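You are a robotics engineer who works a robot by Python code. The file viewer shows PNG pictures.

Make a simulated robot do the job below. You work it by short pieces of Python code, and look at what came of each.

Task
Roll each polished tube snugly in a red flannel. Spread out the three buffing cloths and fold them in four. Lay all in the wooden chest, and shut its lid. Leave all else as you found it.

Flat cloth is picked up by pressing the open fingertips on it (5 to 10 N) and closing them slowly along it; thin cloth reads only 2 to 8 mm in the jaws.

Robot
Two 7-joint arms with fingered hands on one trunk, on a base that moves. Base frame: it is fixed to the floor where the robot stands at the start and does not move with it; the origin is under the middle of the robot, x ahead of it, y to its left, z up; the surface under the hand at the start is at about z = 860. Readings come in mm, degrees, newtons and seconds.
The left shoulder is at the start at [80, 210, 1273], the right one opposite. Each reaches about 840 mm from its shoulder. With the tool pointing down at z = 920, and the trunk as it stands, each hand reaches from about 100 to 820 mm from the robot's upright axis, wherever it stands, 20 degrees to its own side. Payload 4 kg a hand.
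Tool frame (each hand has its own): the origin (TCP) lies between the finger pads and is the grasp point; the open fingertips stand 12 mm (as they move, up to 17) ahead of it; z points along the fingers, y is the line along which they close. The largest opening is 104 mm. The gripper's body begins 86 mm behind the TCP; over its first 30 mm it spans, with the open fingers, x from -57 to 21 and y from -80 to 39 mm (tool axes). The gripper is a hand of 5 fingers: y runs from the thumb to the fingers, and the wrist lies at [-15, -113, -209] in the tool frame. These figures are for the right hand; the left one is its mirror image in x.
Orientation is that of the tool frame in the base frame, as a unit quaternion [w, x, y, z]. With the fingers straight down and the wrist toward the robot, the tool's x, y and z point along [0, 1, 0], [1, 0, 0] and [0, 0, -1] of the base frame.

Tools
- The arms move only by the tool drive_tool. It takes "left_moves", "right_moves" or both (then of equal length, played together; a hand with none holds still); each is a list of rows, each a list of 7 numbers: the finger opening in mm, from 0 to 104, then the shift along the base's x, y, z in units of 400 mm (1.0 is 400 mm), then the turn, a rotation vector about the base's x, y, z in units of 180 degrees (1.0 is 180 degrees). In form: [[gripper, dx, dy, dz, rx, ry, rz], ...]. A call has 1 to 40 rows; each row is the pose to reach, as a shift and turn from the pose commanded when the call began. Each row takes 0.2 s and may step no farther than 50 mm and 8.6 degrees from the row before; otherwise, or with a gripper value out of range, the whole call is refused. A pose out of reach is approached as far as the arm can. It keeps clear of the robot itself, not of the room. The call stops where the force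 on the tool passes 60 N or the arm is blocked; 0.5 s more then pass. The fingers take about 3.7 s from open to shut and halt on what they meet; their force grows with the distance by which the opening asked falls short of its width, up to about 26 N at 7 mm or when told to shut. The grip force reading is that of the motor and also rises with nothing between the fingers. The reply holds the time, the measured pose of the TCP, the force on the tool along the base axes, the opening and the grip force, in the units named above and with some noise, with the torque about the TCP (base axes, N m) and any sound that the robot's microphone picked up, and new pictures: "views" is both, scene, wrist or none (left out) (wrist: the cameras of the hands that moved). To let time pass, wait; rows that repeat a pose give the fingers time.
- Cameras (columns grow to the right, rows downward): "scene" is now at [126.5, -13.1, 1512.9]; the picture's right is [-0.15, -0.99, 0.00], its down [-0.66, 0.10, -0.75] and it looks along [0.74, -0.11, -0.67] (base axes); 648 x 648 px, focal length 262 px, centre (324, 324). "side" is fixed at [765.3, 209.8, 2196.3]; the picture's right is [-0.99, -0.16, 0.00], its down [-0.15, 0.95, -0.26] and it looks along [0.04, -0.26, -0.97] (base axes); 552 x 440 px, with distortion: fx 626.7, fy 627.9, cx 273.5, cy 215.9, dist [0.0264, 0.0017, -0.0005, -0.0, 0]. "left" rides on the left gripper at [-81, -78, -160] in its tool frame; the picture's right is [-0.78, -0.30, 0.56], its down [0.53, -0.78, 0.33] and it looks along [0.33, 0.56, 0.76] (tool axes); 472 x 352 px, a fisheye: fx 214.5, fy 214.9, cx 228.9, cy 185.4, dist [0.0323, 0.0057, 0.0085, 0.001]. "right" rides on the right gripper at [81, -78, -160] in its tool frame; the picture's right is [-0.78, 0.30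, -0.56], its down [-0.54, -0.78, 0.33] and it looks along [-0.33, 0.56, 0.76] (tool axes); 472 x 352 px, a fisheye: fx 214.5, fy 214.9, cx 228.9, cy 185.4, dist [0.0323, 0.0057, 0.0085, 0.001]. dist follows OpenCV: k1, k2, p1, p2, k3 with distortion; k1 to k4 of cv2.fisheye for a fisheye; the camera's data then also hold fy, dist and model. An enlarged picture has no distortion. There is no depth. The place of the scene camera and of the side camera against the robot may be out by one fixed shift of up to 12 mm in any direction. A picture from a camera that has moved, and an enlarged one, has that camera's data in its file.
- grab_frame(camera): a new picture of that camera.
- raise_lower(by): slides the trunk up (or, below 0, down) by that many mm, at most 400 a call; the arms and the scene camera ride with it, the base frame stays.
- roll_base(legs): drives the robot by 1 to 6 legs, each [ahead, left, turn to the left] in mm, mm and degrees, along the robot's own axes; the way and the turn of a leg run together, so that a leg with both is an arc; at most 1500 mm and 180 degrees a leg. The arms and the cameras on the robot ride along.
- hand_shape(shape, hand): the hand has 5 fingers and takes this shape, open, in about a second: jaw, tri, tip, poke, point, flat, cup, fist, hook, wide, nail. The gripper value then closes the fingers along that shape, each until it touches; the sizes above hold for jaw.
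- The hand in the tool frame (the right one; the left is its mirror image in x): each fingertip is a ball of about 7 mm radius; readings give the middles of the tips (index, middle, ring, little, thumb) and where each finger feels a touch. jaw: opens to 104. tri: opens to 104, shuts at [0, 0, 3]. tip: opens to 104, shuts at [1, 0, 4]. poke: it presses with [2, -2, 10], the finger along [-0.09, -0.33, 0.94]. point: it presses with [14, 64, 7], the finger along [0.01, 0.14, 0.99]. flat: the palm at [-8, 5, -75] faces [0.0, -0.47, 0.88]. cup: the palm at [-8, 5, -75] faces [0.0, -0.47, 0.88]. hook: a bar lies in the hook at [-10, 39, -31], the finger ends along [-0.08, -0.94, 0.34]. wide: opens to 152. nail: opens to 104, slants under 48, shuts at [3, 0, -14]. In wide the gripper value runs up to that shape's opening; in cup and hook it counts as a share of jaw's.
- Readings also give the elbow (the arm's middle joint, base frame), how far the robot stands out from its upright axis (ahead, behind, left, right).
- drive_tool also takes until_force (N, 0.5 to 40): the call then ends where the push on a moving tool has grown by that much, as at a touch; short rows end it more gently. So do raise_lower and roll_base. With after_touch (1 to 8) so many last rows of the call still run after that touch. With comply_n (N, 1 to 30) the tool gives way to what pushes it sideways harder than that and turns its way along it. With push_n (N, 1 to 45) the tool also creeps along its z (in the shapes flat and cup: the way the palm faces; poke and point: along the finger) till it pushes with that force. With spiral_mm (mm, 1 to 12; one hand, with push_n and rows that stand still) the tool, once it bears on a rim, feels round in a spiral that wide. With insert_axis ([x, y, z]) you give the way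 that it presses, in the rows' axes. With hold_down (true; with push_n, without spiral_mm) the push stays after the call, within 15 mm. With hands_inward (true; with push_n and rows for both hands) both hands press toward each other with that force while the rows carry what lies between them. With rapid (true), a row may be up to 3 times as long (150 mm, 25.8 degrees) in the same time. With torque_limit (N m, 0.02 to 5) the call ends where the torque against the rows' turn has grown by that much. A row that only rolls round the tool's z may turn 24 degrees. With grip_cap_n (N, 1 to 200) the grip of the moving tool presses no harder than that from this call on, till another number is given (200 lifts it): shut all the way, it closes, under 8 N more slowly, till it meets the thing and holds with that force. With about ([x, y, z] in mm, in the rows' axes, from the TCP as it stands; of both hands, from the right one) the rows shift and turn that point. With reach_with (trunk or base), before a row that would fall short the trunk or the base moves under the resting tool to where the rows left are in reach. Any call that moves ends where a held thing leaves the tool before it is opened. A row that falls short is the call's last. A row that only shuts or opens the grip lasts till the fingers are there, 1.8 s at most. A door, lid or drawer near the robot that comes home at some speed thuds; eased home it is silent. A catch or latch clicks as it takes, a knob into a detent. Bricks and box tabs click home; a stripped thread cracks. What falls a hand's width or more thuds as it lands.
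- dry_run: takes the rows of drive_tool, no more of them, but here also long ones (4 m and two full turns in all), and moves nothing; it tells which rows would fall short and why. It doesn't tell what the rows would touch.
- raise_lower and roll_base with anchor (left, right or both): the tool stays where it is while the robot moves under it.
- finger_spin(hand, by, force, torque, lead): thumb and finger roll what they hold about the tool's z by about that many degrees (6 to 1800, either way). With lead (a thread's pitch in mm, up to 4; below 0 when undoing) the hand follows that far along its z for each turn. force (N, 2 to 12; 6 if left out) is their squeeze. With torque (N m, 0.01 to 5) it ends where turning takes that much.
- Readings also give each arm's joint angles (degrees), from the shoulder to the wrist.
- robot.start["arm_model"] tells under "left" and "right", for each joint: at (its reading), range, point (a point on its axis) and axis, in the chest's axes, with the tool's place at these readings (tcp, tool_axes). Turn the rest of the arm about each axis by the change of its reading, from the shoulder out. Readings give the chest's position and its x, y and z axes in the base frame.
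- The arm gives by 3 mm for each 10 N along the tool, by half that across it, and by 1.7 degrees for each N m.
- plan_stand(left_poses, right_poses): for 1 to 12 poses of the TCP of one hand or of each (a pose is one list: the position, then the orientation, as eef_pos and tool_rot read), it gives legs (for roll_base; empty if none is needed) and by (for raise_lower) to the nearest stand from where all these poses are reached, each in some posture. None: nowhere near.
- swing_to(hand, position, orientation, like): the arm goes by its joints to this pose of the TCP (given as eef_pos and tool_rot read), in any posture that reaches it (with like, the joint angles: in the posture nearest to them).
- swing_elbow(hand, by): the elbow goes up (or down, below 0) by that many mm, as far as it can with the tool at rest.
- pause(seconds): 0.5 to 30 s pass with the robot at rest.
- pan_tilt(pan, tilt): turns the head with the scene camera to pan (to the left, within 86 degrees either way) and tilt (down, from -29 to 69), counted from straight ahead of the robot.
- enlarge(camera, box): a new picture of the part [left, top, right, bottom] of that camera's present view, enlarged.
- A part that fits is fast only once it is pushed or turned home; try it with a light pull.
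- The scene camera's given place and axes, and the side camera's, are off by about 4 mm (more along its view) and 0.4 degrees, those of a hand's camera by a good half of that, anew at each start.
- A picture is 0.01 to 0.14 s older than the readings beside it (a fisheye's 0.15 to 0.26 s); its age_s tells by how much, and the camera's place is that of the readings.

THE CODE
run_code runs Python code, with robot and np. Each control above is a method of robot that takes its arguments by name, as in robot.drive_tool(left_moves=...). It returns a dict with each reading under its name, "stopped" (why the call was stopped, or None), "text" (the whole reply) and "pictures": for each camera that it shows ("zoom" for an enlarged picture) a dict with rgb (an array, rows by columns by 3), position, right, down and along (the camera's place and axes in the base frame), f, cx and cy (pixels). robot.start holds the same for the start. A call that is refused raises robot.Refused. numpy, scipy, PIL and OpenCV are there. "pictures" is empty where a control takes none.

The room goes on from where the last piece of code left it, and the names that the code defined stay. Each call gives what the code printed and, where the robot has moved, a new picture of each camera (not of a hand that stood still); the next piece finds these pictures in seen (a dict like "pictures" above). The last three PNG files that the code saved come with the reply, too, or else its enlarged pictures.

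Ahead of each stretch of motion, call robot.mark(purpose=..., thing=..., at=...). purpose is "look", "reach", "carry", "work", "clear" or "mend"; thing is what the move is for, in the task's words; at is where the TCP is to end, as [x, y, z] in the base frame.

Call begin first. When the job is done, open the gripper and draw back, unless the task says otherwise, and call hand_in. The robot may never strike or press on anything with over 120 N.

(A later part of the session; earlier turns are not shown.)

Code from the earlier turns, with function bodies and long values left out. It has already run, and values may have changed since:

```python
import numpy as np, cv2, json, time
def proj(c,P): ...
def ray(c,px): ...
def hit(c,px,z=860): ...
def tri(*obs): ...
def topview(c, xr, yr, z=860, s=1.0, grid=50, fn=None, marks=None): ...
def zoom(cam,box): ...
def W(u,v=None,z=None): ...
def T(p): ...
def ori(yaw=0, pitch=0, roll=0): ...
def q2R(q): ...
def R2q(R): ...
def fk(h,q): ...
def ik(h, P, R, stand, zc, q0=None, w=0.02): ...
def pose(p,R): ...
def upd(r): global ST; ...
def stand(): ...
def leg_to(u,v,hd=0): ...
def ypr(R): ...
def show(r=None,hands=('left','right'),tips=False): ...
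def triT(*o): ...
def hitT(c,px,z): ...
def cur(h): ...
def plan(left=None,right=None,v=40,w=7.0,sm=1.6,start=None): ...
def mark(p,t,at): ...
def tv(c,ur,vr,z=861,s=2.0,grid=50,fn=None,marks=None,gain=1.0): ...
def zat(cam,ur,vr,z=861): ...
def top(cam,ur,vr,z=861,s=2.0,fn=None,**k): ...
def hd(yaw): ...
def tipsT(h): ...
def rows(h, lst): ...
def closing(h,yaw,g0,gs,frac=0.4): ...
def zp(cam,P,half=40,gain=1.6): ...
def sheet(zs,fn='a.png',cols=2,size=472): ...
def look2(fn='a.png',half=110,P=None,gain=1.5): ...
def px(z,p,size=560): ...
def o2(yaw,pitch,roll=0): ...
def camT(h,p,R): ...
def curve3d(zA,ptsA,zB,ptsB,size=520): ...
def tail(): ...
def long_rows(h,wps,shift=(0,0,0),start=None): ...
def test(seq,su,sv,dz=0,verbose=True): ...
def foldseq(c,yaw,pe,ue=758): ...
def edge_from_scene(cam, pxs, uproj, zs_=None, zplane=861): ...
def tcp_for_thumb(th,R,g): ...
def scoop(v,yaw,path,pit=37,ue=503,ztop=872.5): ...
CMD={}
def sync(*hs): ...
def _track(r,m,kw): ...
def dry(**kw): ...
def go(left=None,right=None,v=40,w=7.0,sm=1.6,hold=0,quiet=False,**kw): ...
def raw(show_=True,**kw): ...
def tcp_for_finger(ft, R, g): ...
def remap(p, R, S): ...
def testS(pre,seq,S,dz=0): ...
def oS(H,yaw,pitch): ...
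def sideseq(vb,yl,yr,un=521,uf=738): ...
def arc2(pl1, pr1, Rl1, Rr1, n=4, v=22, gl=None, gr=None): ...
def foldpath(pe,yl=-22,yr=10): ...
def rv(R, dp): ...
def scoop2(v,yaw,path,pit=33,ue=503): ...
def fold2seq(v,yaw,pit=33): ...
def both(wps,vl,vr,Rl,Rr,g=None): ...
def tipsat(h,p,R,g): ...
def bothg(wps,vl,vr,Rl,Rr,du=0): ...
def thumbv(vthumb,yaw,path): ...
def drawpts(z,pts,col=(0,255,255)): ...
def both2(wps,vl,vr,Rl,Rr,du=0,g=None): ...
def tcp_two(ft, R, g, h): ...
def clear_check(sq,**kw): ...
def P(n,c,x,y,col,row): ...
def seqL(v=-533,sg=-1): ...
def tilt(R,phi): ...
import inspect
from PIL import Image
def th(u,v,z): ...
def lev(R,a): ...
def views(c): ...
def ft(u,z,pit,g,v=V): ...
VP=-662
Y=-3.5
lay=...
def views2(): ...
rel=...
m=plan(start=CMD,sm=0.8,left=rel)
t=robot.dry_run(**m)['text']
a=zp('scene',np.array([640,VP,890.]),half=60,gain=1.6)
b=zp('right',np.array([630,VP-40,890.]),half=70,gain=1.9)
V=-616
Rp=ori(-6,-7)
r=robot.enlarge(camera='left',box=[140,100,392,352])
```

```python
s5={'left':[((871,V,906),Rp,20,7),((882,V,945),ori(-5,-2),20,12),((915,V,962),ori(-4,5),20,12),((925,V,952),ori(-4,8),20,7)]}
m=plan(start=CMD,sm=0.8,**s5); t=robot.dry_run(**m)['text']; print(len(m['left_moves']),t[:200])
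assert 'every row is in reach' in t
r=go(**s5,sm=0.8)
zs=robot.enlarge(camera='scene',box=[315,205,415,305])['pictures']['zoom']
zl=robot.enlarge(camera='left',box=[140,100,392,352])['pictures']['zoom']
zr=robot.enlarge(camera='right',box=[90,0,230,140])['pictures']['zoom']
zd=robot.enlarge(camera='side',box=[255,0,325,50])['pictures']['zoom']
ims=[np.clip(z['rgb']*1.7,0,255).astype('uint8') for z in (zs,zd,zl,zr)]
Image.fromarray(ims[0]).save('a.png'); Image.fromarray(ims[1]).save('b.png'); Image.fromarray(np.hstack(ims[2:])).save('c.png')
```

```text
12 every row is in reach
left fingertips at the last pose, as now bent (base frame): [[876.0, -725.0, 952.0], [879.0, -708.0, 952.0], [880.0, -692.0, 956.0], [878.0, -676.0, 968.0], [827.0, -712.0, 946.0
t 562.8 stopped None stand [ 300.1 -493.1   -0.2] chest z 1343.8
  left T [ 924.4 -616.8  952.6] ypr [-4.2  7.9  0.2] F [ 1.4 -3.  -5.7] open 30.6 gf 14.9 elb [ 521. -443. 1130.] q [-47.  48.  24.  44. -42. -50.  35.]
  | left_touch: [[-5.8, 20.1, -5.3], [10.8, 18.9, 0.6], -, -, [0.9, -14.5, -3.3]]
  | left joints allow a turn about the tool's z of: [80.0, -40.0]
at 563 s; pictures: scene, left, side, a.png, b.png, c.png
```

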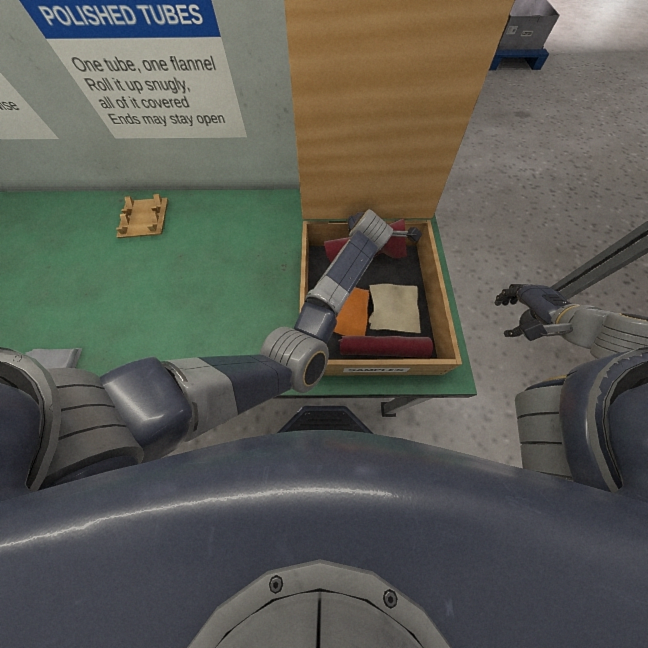

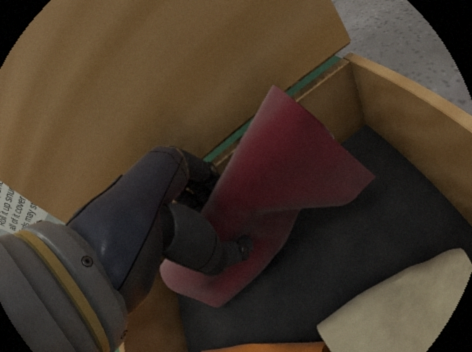

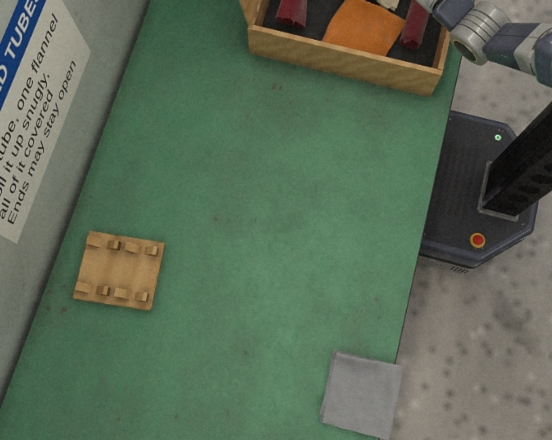

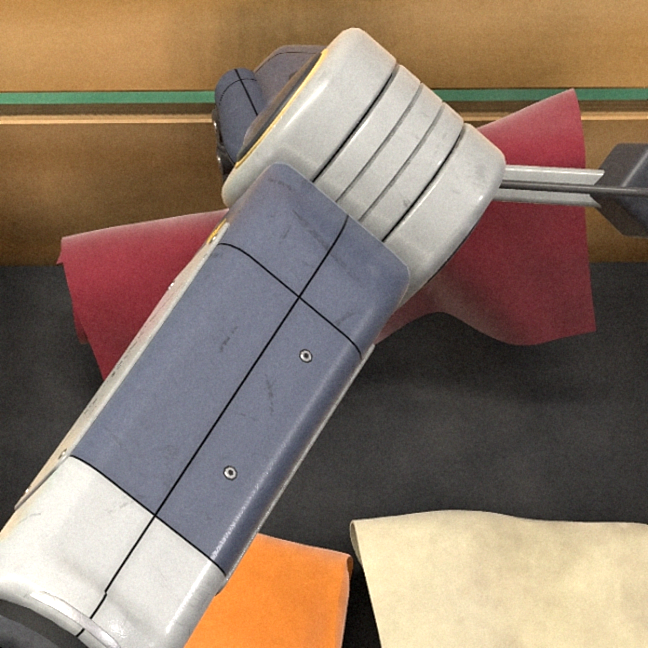

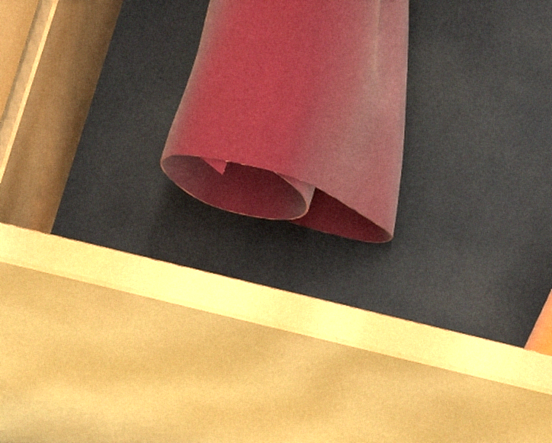

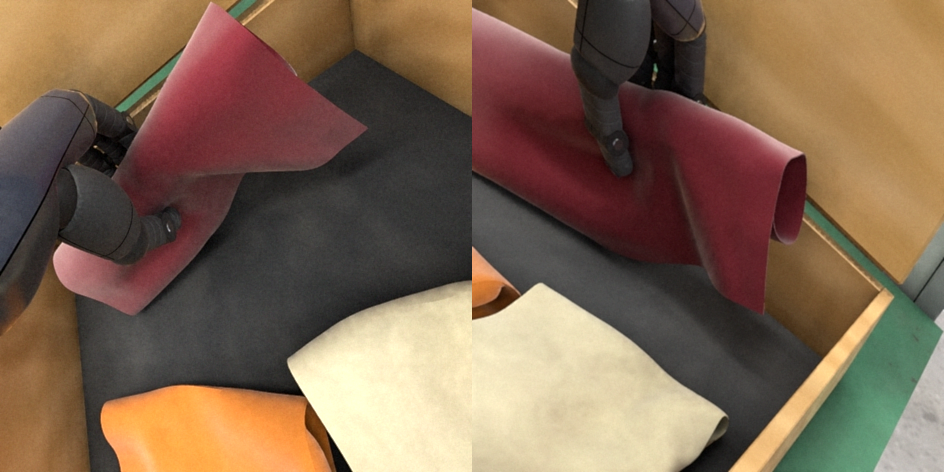

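```python
print('left centre',triT((zs,(70,290)),(zd,(236,188))))
print('right top',triT((zs,(573,89)),(zr,(803-472,154))), triT((zl,(211,3)),(zr,(803-472,154))))
print('right corner',triT((zs,(595,330)),(zr,(765-472,317))), triT((zl,(368,127)),(zr,(765-472,317))))
print('right centre', hitT(zr,(790-472,198),985))
z2=robot.enlarge(camera='side',box=[270,10,310,38])['pictures']['zoom']
Image.fromarray(np.clip(z2['rgb']*2.6,0,255).astype('uint8')).resize((1104,886),Image.LANCZOS).save('a.png')
z3=robot.enlarge(camera='right',box=[165,30,215,80])['pictures']['zoom']
Image.fromarray(np.clip(z3['rgb']*2.6,0,255).astype('uint8')).save('b.png')
z4=robot.enlarge(camera='left',box=[150,240,250,320])['pictures']['zoom']
Image.fromarray(np.clip(z4['rgb']*1.8,0,255).astype('uint8')).save('c.png')
```

```text
left centre (array([ 928.6, -501. ,  913.2]), array([1.4, 1.4]))
right top (array([ 947.8, -712. , 1018.7]), array([1.9, 1.9])) (array([ 947.4, -714.1, 1021.5]), array([1., 1.]))
right corner (array([ 898.9, -741.5,  924.8]), array([2.2, 2.2])) (array([ 896.3, -743.4,  928.9]), array([0.2, 0.2]))
right centre [ 960.7 -711.6  985. ]
at 563 s; pictures: a.png, b.png, c.png
```

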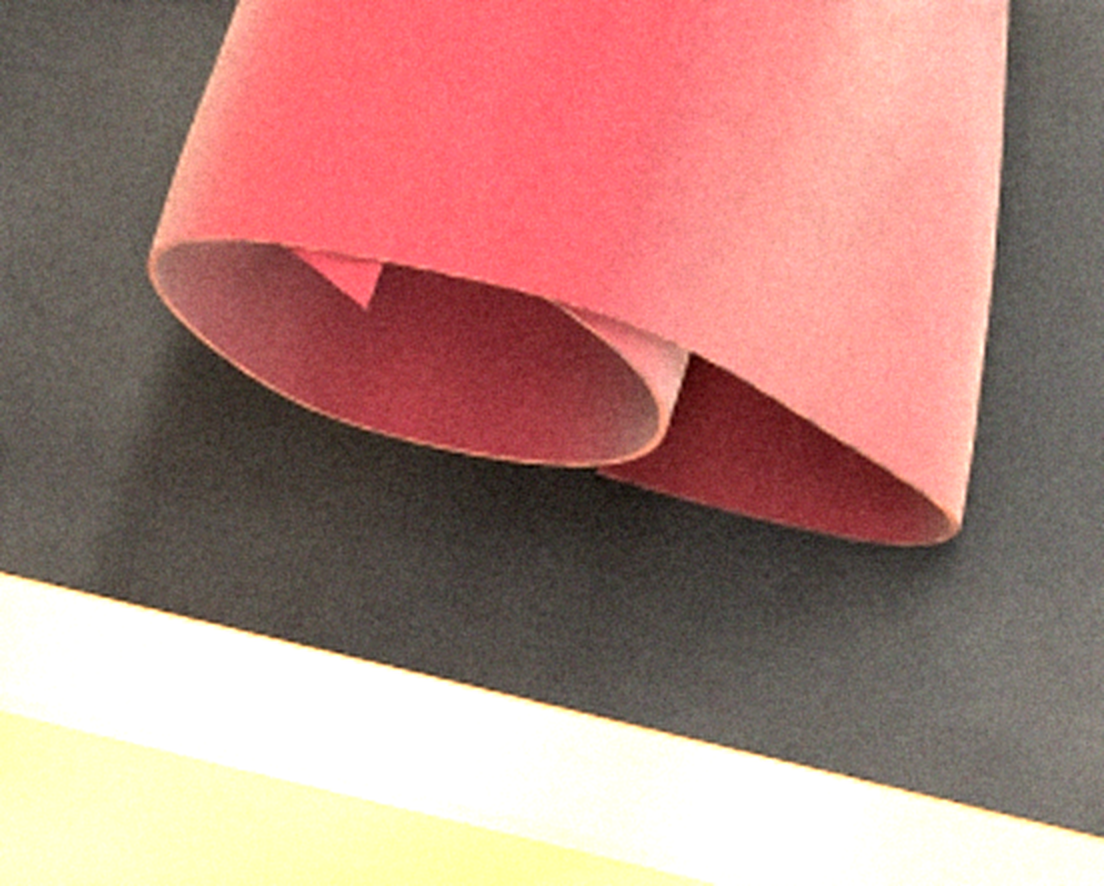

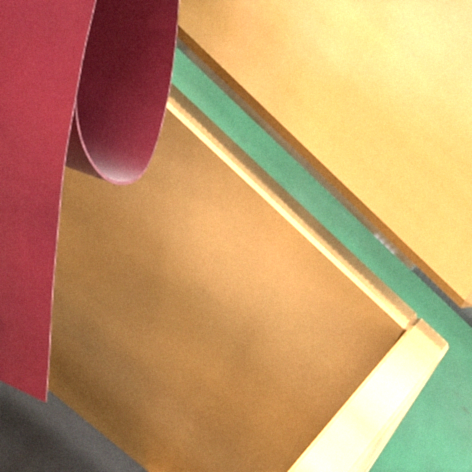

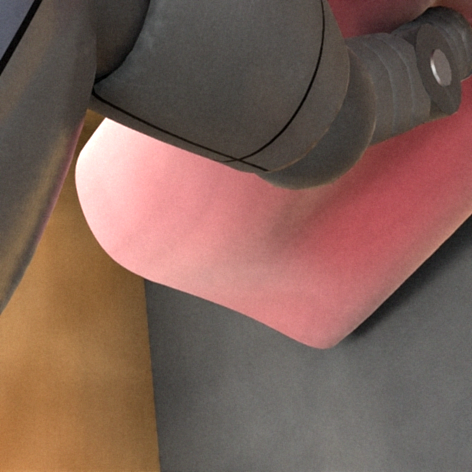

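```python
Y=-6
s6={'left':[((925,V,946),lev(ori(Y,6),15),20,7),((921,V,934),lev(ori(Y,4),16),20,6),((903,V,914),lev(ori(Y,1),16),20,6),((885,V,898),lev(ori(Y,-2),16),20,6),((869,V,889.5),lev(ori(Y,-3),15),20,4)]}
m=plan(start=CMD,sm=0.8,**s6); t=robot.dry_run(**m)['text']; print(len(m['left_moves']),t[:250])
assert 'every row is in reach' in t
r=go(**s6,sm=0.8)
print(tipsT('left'))
views(870)
```

```text
19 every row is in reach
left fingertips at the last pose, as now bent (base frame): [[815.0, -717.0, 884.0], [821.0, -701.0, 887.0], [825.0, -687.0, 895.0], [824.0, -675.0, 911.0], [775.0, -705.0, 889.0]]
t 567.1 stopped None stand [ 300.1 -493.1   -0.2] chest z 1343.8
  left T [ 868.3 -616.7  891.4] ypr [-6.3 -4.4 15.3] F [ 0.8 -0.5 -4.8] open 30.3 gf 15.3 elb [ 534. -460. 1153.] q [-48.  54.  20.  24. -50. -60.  42.]
  | left_touch: [[-6.6, 19.0, -4.9], [12.0, 18.0, 0.9], -, -, [0.4, -15.2, -4.1]]
  | left joints allow a turn about the tool's z of: [70.0, -10.0]
[[ 888.2 -623.4  884.8]
 [ 892.1 -607.3  889. ]
 [ 896.2 -592.8  896. ]
 [ 891.2 -581.3  912.6]
 [ 848.  -615.7  889.8]]
at 567 s; pictures: scene, left, side, b.png, c.png, a.png
```

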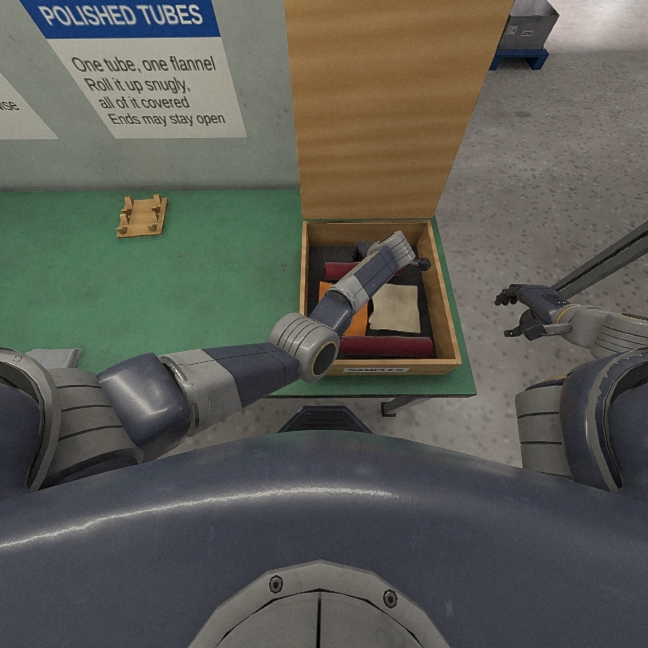

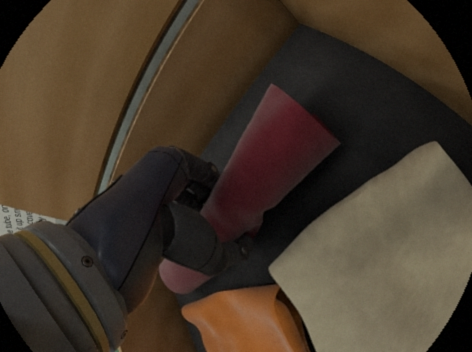

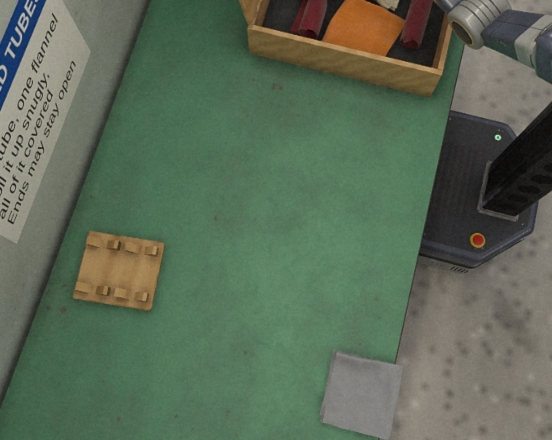

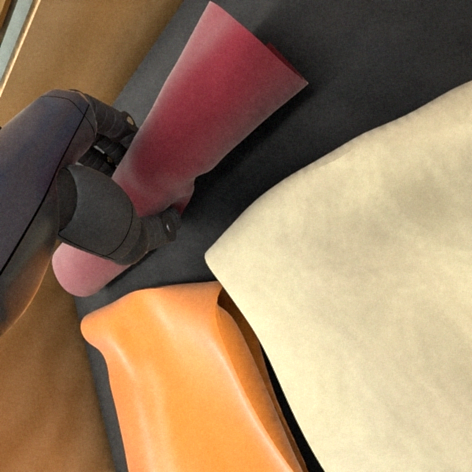

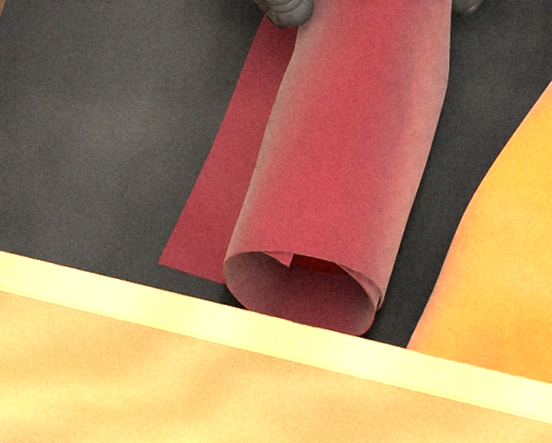

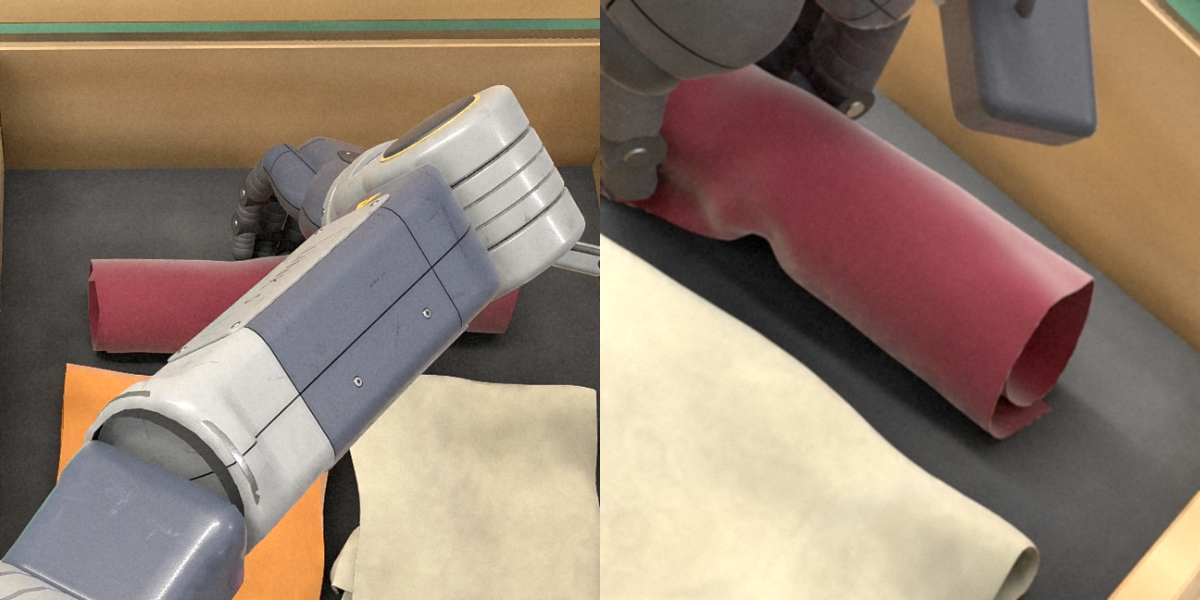

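```python
zl=robot.enlarge(camera='left',box=[240,60,380,200])['pictures']['zoom']
zr=robot.enlarge(camera='right',box=[100,60,190,150])['pictures']['zoom']
ims=[np.clip(z['rgb']*2.0,0,255).astype('uint8') for z in (zl,zr)]
Image.fromarray(np.hstack(ims)).save('c.png')
top('side',(800,950),(-620,-470),z=895,s=4.0,fn='a.png',gain=1.8)
top('left',(800,960),(-780,-480),z=900,s=3.0,fn='b.png',gain=1.7)
```

```text
at 568 s; pictures: c.png, a.png, b.png
```

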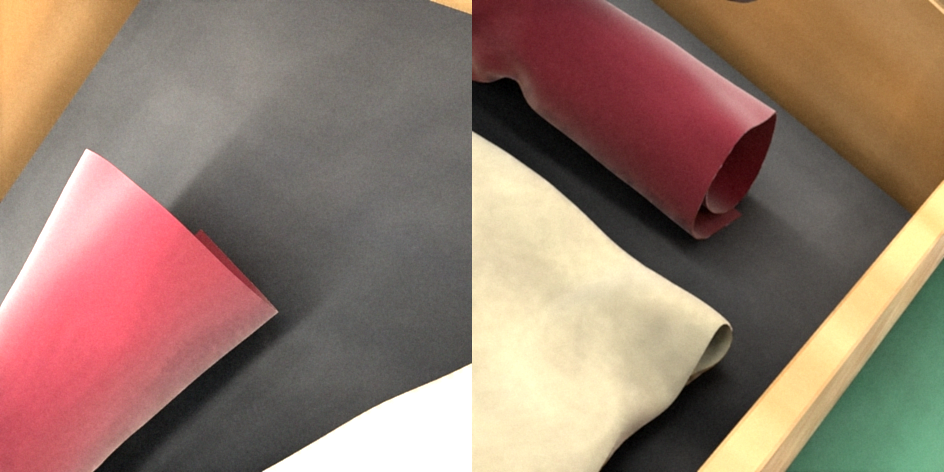

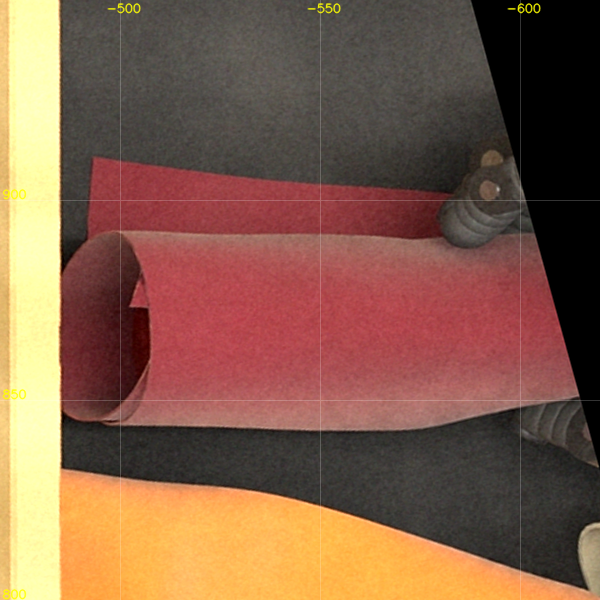

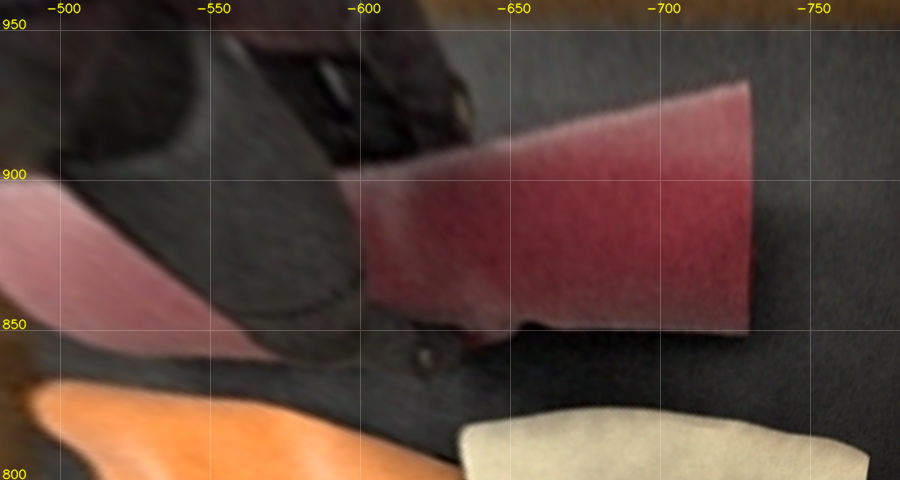

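```python
print('top',triT((zl,(87,150)),(zr,(775-472,112))))
print('corner',triT((zl,(202,231)),(zr,(742-472,216))))
print('loop front',triT((zl,(277,312)),(zr,(697-472,236))))
for z in (895,900,905,910): print(z,hitT(zr,(718-472,213),z))
```

```text
top (array([ 904.4, -728.8,  924.3]), array([0.5, 0.5]))
corner (array([ 897.3, -732.6,  871.6]), array([0.2, 0.2]))
loop front (array([ 856.1, -729.9,  882.9]), array([1.2, 1.2]))
895 [ 863.2 -733.5  895. ]
900 [ 857.7 -735.3  900. ]
905 [ 852.2 -737.   905. ]
910 [ 846.6 -738.8  910. ]
at 568 s; pictures: none, as the robot has not moved
```

```python
s7={'left':[((861,V,888.5),lev(ori(-10.5,-2),17),20,2.5),((859,V,889),lev(ori(-11,-2),17),36,1.0),((858,V,891),lev(ori(-11,-3),14),48,1.2),((858,V,900),lev(ori(-9,-4),8),60,4),((858,V,930),lev(ori(-6,-4),3),62,12)]}
m=plan(start=CMD,sm=0.5,**s7); t=robot.dry_run(**m)['text']; print(np.round(m['left_moves'],1)[:,0],t[:200])
assert 'every row is in reach' in t
r=go(**s7,sm=0.5)
top('side',(800,950),(-620,-470),z=895,s=4.0,fn='a.png',gain=1.8)
top('left',(800,960),(-780,-480),z=893,s=3.0,fn='b.png',gain=1.7)
a=zp('scene',np.array([870,V,890.]),half=55,gain=1.6); b=zp('right',np.array([870,V-80,890.]),half=45,gain=1.9)
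sheet([a,b],'c.png',2,600)
```

```text
[20.  20.  20.  23.1 28.7 34.4 40.  45.6 50.9 55.9 60.1 60.9 61.6 62. ] every row is in reach
left fingertips at the last pose, as now bent (base frame): [[803.0, -717.0, 925.0], [809.0, -700.0, 925.0], [814.0, -686.0, 930.0], [813.0, -670.0, 943.0], [764.0, -704.0, 930.0
t 571.1 stopped None stand [ 300.1 -493.1   -0.2] chest z 1344.1
  left T [ 856.7 -616.5  931.4] ypr [-6.2 -4.6  3.1] F [-1.  -0.4 -1.8] open 61.0 gf 0.1 elb [ 499. -451. 1124.] q [-52.  46.  29.  49. -38. -64.  28.]
  | left joints allow a turn about the tool's z of: [90.0, -40.0]
at 571 s; pictures: scene, left, side, a.png, b.png, c.png
```

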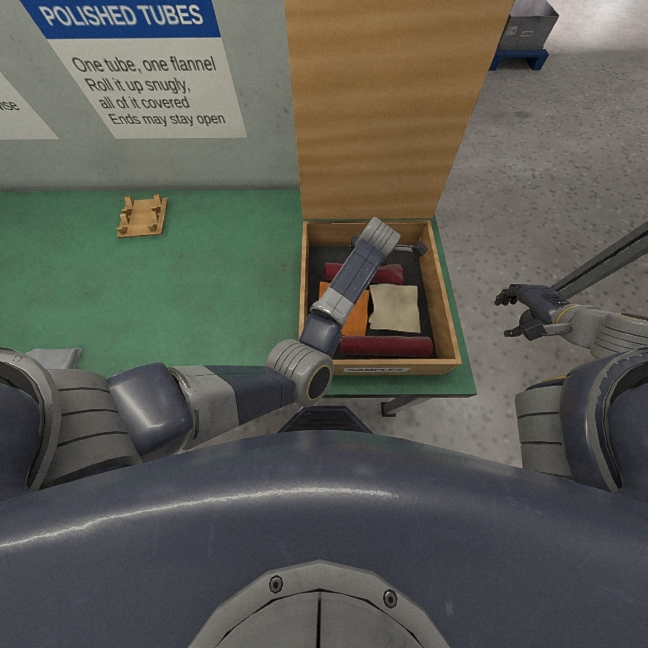

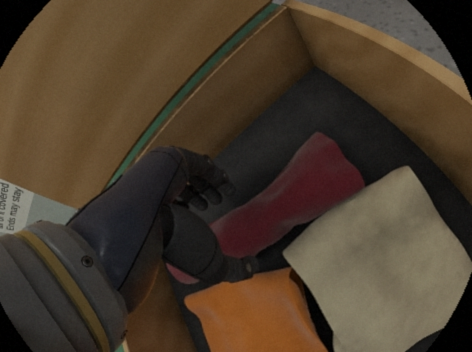

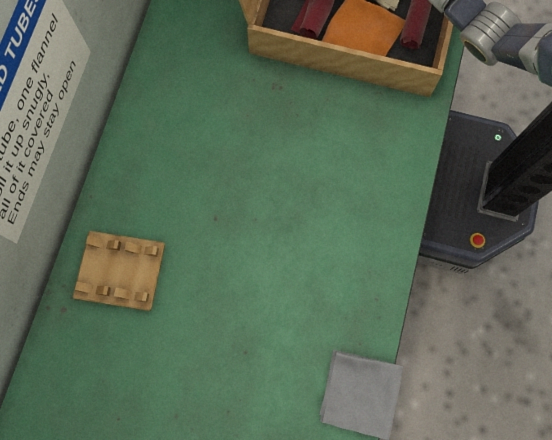

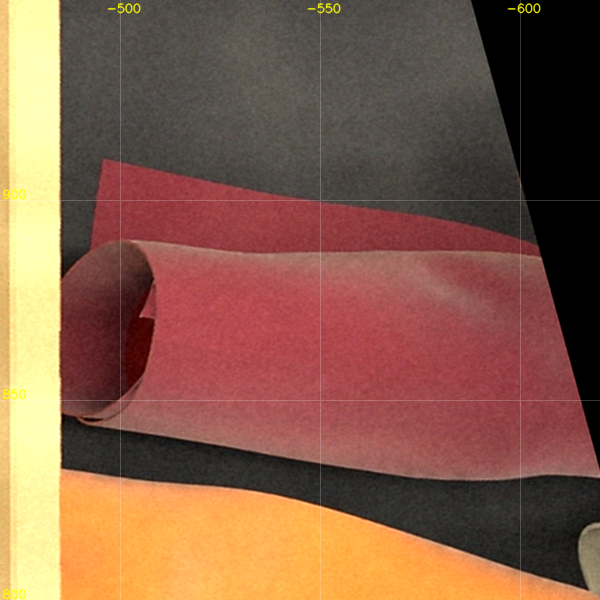

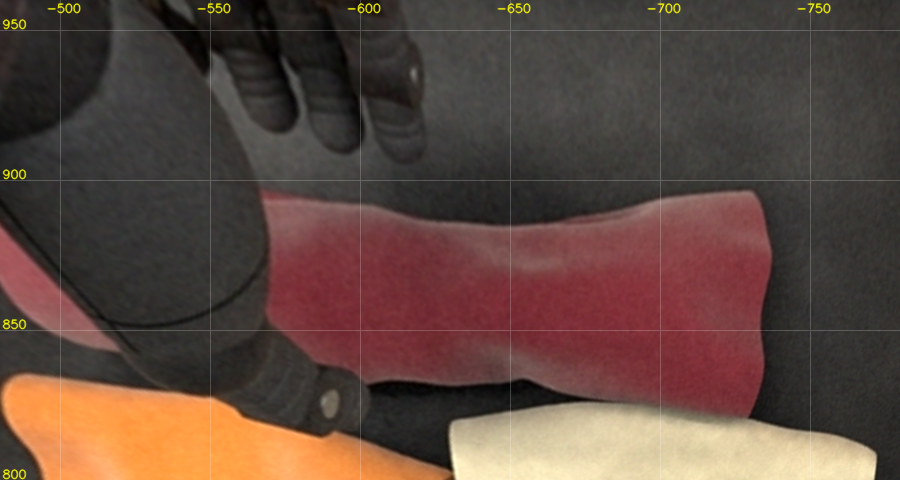

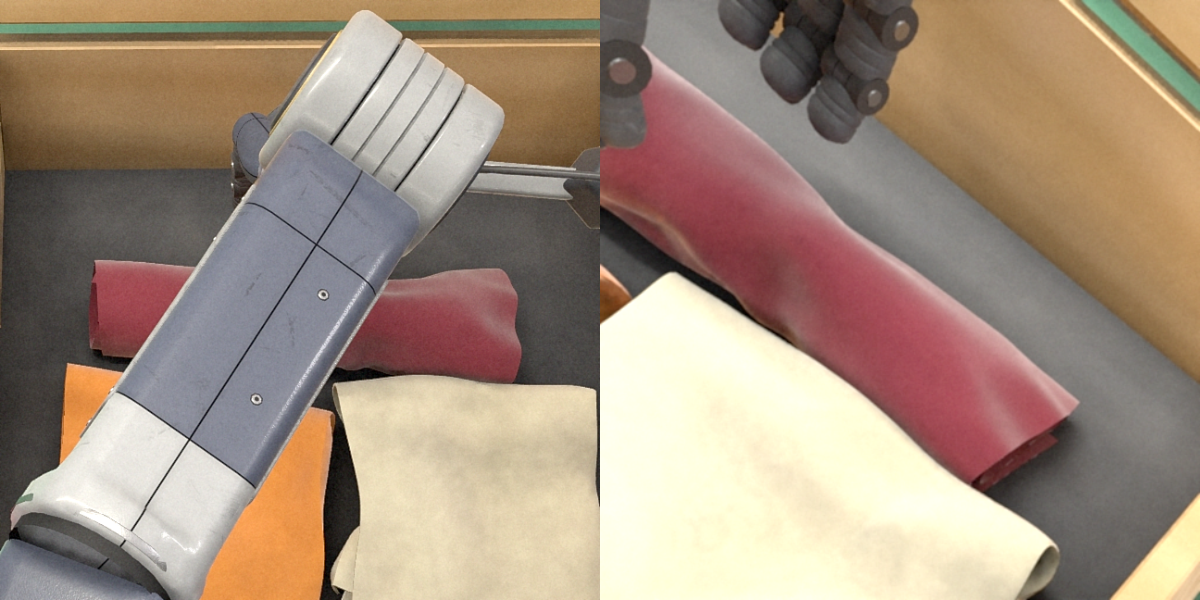

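```python
z2=robot.enlarge(camera='side',box=[290,15,330,45])['pictures']['zoom']
Image.fromarray(np.clip(z2['rgb']*3.0,0,255).astype('uint8')).resize((1104,886),Image.LANCZOS).save('a.png')
z3=robot.enlarge(camera='side',box=[392,22,432,52])['pictures']['zoom']
Image.fromarray(np.clip(z3['rgb']*3.0,0,255).astype('uint8')).resize((1104,886),Image.LANCZOS).save('b.png')
top('side',(440,680),(140,380),z=865,s=3.0,fn='c.png',gain=1.4)
```

```text
at 571 s; pictures: a.png, b.png, c.png
```

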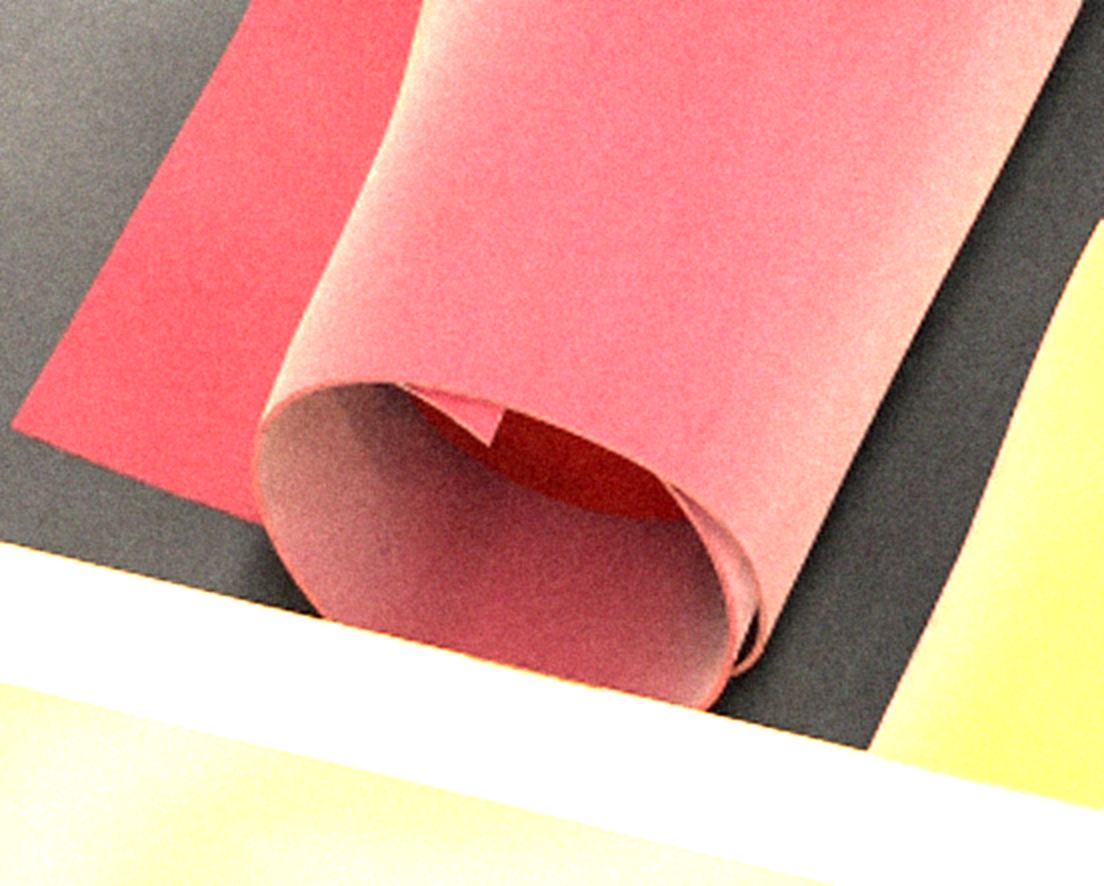

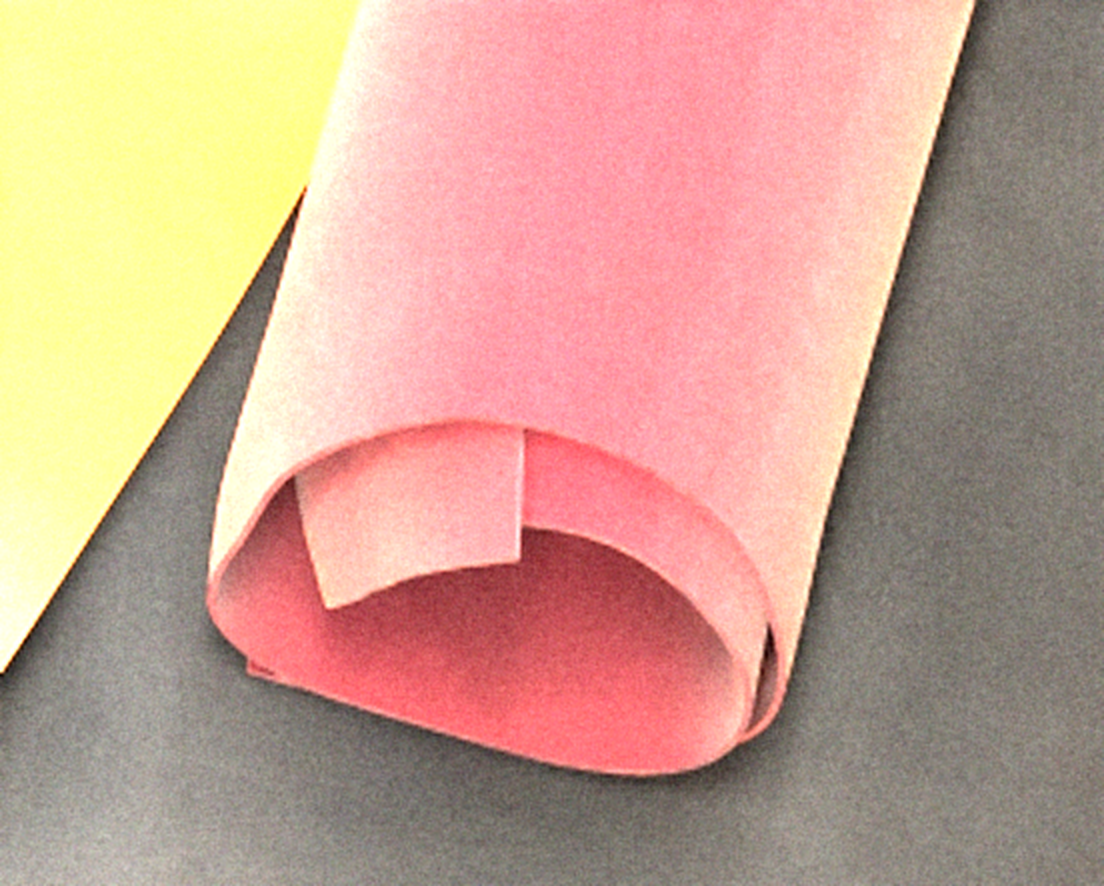

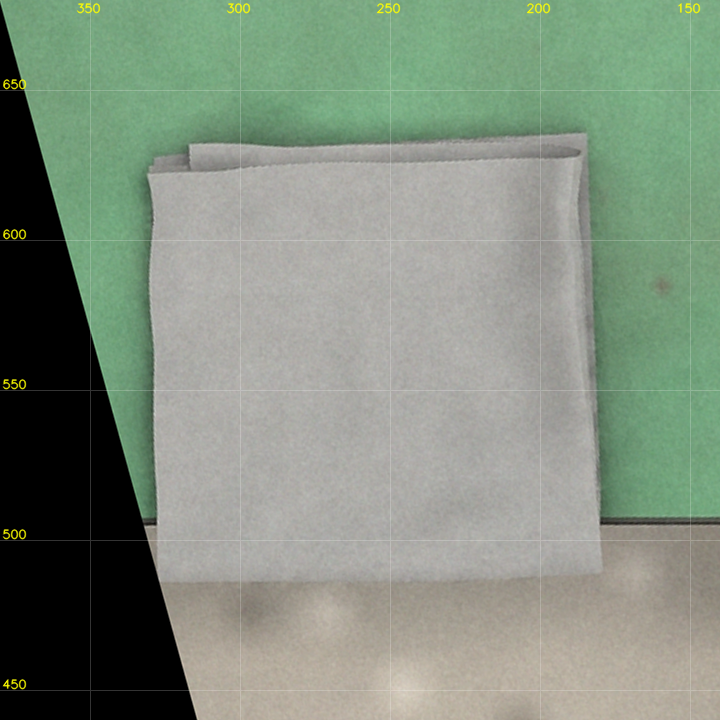

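```python
import dis
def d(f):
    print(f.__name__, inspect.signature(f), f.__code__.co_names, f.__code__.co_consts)
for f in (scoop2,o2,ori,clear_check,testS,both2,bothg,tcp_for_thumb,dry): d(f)
pp=((-45,900,56,35),(-30,832,64,14),(-11,833,64,8),(-12,854,54,6),(-10,870,44,6),(4,872,40,5))
for w in scoop2(302,-25,pp,pit=35): print(np.round(w[0],1), w[2:], np.round(tipsat('left',w[0],w[1],w[2])[[0,4]]).tolist())
```

```text
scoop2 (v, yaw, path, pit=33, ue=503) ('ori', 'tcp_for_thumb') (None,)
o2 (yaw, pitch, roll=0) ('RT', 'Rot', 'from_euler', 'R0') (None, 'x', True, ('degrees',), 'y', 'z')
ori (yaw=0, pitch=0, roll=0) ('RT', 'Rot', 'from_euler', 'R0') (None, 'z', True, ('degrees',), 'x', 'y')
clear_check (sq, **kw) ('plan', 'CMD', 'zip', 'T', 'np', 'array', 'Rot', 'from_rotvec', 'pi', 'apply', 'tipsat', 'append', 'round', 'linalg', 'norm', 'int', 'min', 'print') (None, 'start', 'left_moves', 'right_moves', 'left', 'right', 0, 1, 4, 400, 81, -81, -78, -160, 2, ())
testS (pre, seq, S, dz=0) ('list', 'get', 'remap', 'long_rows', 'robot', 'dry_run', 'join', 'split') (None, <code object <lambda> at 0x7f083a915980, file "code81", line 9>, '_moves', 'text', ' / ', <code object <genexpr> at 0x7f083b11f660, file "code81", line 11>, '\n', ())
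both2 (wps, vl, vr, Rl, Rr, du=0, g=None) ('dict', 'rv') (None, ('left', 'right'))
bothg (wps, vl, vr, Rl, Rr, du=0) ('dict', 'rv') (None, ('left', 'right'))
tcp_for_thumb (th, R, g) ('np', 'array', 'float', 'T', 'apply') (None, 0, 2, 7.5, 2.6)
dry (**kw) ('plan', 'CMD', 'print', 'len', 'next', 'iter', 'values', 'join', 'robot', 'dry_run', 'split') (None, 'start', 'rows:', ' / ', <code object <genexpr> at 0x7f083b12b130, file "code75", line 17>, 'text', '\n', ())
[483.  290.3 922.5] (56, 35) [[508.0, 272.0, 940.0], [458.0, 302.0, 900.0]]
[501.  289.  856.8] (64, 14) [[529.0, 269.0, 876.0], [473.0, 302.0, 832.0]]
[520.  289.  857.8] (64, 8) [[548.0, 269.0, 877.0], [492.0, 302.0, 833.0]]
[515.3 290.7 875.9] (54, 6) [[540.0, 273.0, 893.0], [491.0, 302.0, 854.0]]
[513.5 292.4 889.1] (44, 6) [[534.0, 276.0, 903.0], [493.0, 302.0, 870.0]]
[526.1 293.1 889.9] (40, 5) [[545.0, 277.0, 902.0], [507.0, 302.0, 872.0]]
at 571 s; pictures: none, as the robot has not moved
```

```python
VG=254
def two(path,pit=35,vc=VG,hs=48):
    return {'left':scoop2(vc+hs,-25,path,pit=pit),'right':scoop2(vc-hs,25,path,pit=pit)}
S=two(pp)
RL,RR=ori(-25,35),ori(25,35)
seq={'left':[((620,VG-110,1010),ori(-5,0)),((505,VG+50,1040),RL)]+[(w[0],w[1]) for w in S['left']]+[((515,VG+43,879),RL),((520,VG+43,1130),ori(-25,25))],
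     'right':[((450,VG-330,1030),ori(8,12)),((505,VG-50,1040),RR)]+[(w[0],w[1]) for w in S['right']]+[((515,VG-43,879),RR),((520,VG-43,1130),ori(25,25))]}
for su in (70,30):
  for dz in (0,-70): test(seq,su,VG,dz)
VC=-612
seq={'left':[((800,VC+43,1130),ori(-25,25)),((845,VC+43,1045),ori(-25,25)),((700,VC+43,900),ori(-25,20)),((684,VC+43,896),ori(-25,18))],
     'right':[((800,VC-43,1130),ori(25,25)),((845,VC-43,1045),ori(25,25)),((700,VC-43,900),ori(25,20)),((684,VC-43,896),ori(25,18))]}
for su in (200,260,300):
  for dz in (0,-70): test(seq,su,VC,dz)
```

```text
70 254 0 every row is in reach
70 254 -70 every row is in reach
30 254 0 every row is in reach
30 254 -70 every row is in reach
200 -612 0 every row is in reach
200 -612 -70 every row is in reach
260 -612 0 every row is in reach
260 -612 -70 every row is in reach
300 -612 0 every row is in reach
300 -612 -70 every row is in reach
at 571 s; pictures: scene, side
```

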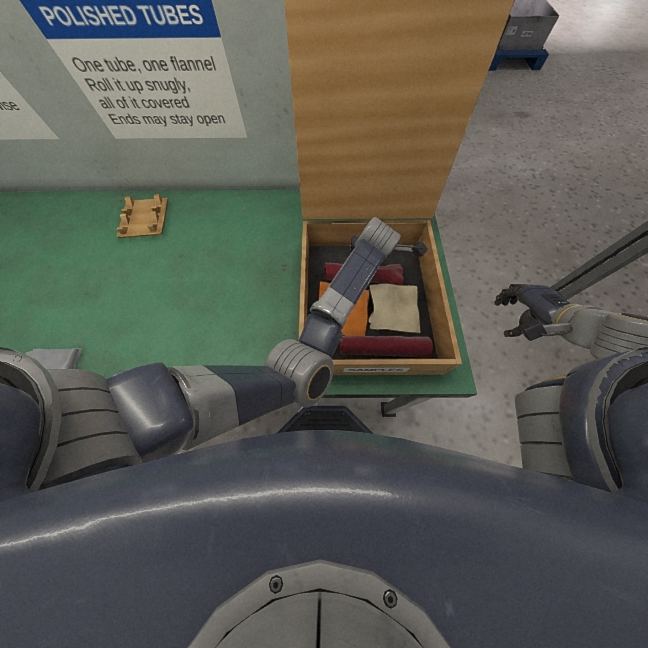

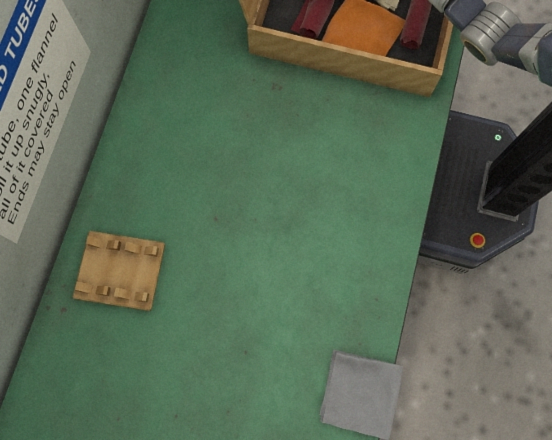

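```python
sq={'left':[((852,-600,1000),ori(-8,2),60,24),((795,-460,1035),ori(-18,22),58,40),((755,-432,1030),RL,56,30)],
    'right':[((672,-880,1030),o2(3,9),60,24),((735,-700,1040),ori(17,24),58,40),((755,-554,1030),RR,56,40)]}
clear_check(sq,sm=1.2)
m=plan(start=CMD,sm=1.2,**sq); t=robot.dry_run(**m)['text']; print(len(m['left_moves']),t[:300])
assert 'every row is in reach' in t
mark('reach','grey buffing cloth',(505,VG+61,1030))
r=go(**sq,sm=1.2)
top('scene',(560,1000),(-810,-430),z=880,s=2.0,fn='a.png')
```

```text
[(262, 351, 934, 1011), (251, 339, 957, 1015), (241, 326, 981, 1019), (229, 310, 997, 1022), (212, 289, 1002, 1022), (198, 266, 1007, 1022), (187, 245, 1011, 1022), (180, 227, 1016, 1023), (169, 202, 1017, 1021), (150, 166, 1015, 1017), (131, 132, 1011, 1013), (114, 99, 1009, 1009), (107, 86, 1007, 1007)]
13 every row is in reach
left fingertips at the last pose, as now bent (base frame): [[727.0, -535.0, 1049.0], [736.0, -520.0, 1049.0], [744.0, -505.0, 1052.0], [746.0, -490.0, 1063.0], [676.0, -497.0, 1006.0]]
right fingertips at the last pose, as now bent (base frame): [[717.0, -617.0, 1048.0], [723.
t 574.8 stopped None stand [ 300.1 -493.1   -0.2] chest z 1343.6
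  left T [ 754.2 -431.7 1029.9] ypr [-24.8  34.9   0.2] F [-1.7 -1.7 -2.9] open 56.9 gf 0.0 elb [ 306. -194. 1067.] q [-54. -20.  31. 117.   6. -28.   4.]
  right T [ 754.1 -554.  1029.5] ypr [24.9 35.1  0.2] F [-0.2  0.3 -0.1] open 56.5 gf 0.1 elb [ 408. -913. 1130.] q [  79.   42. -128.  117.  -29.  -34.   67.]
  | left joints allow a turn about the tool's z of: [60.0, -300.0]
  | right joints allow a turn about the tool's z of: [170.0, -150.0]
at 575 s; pictures: scene, right, left, side, a.png
```

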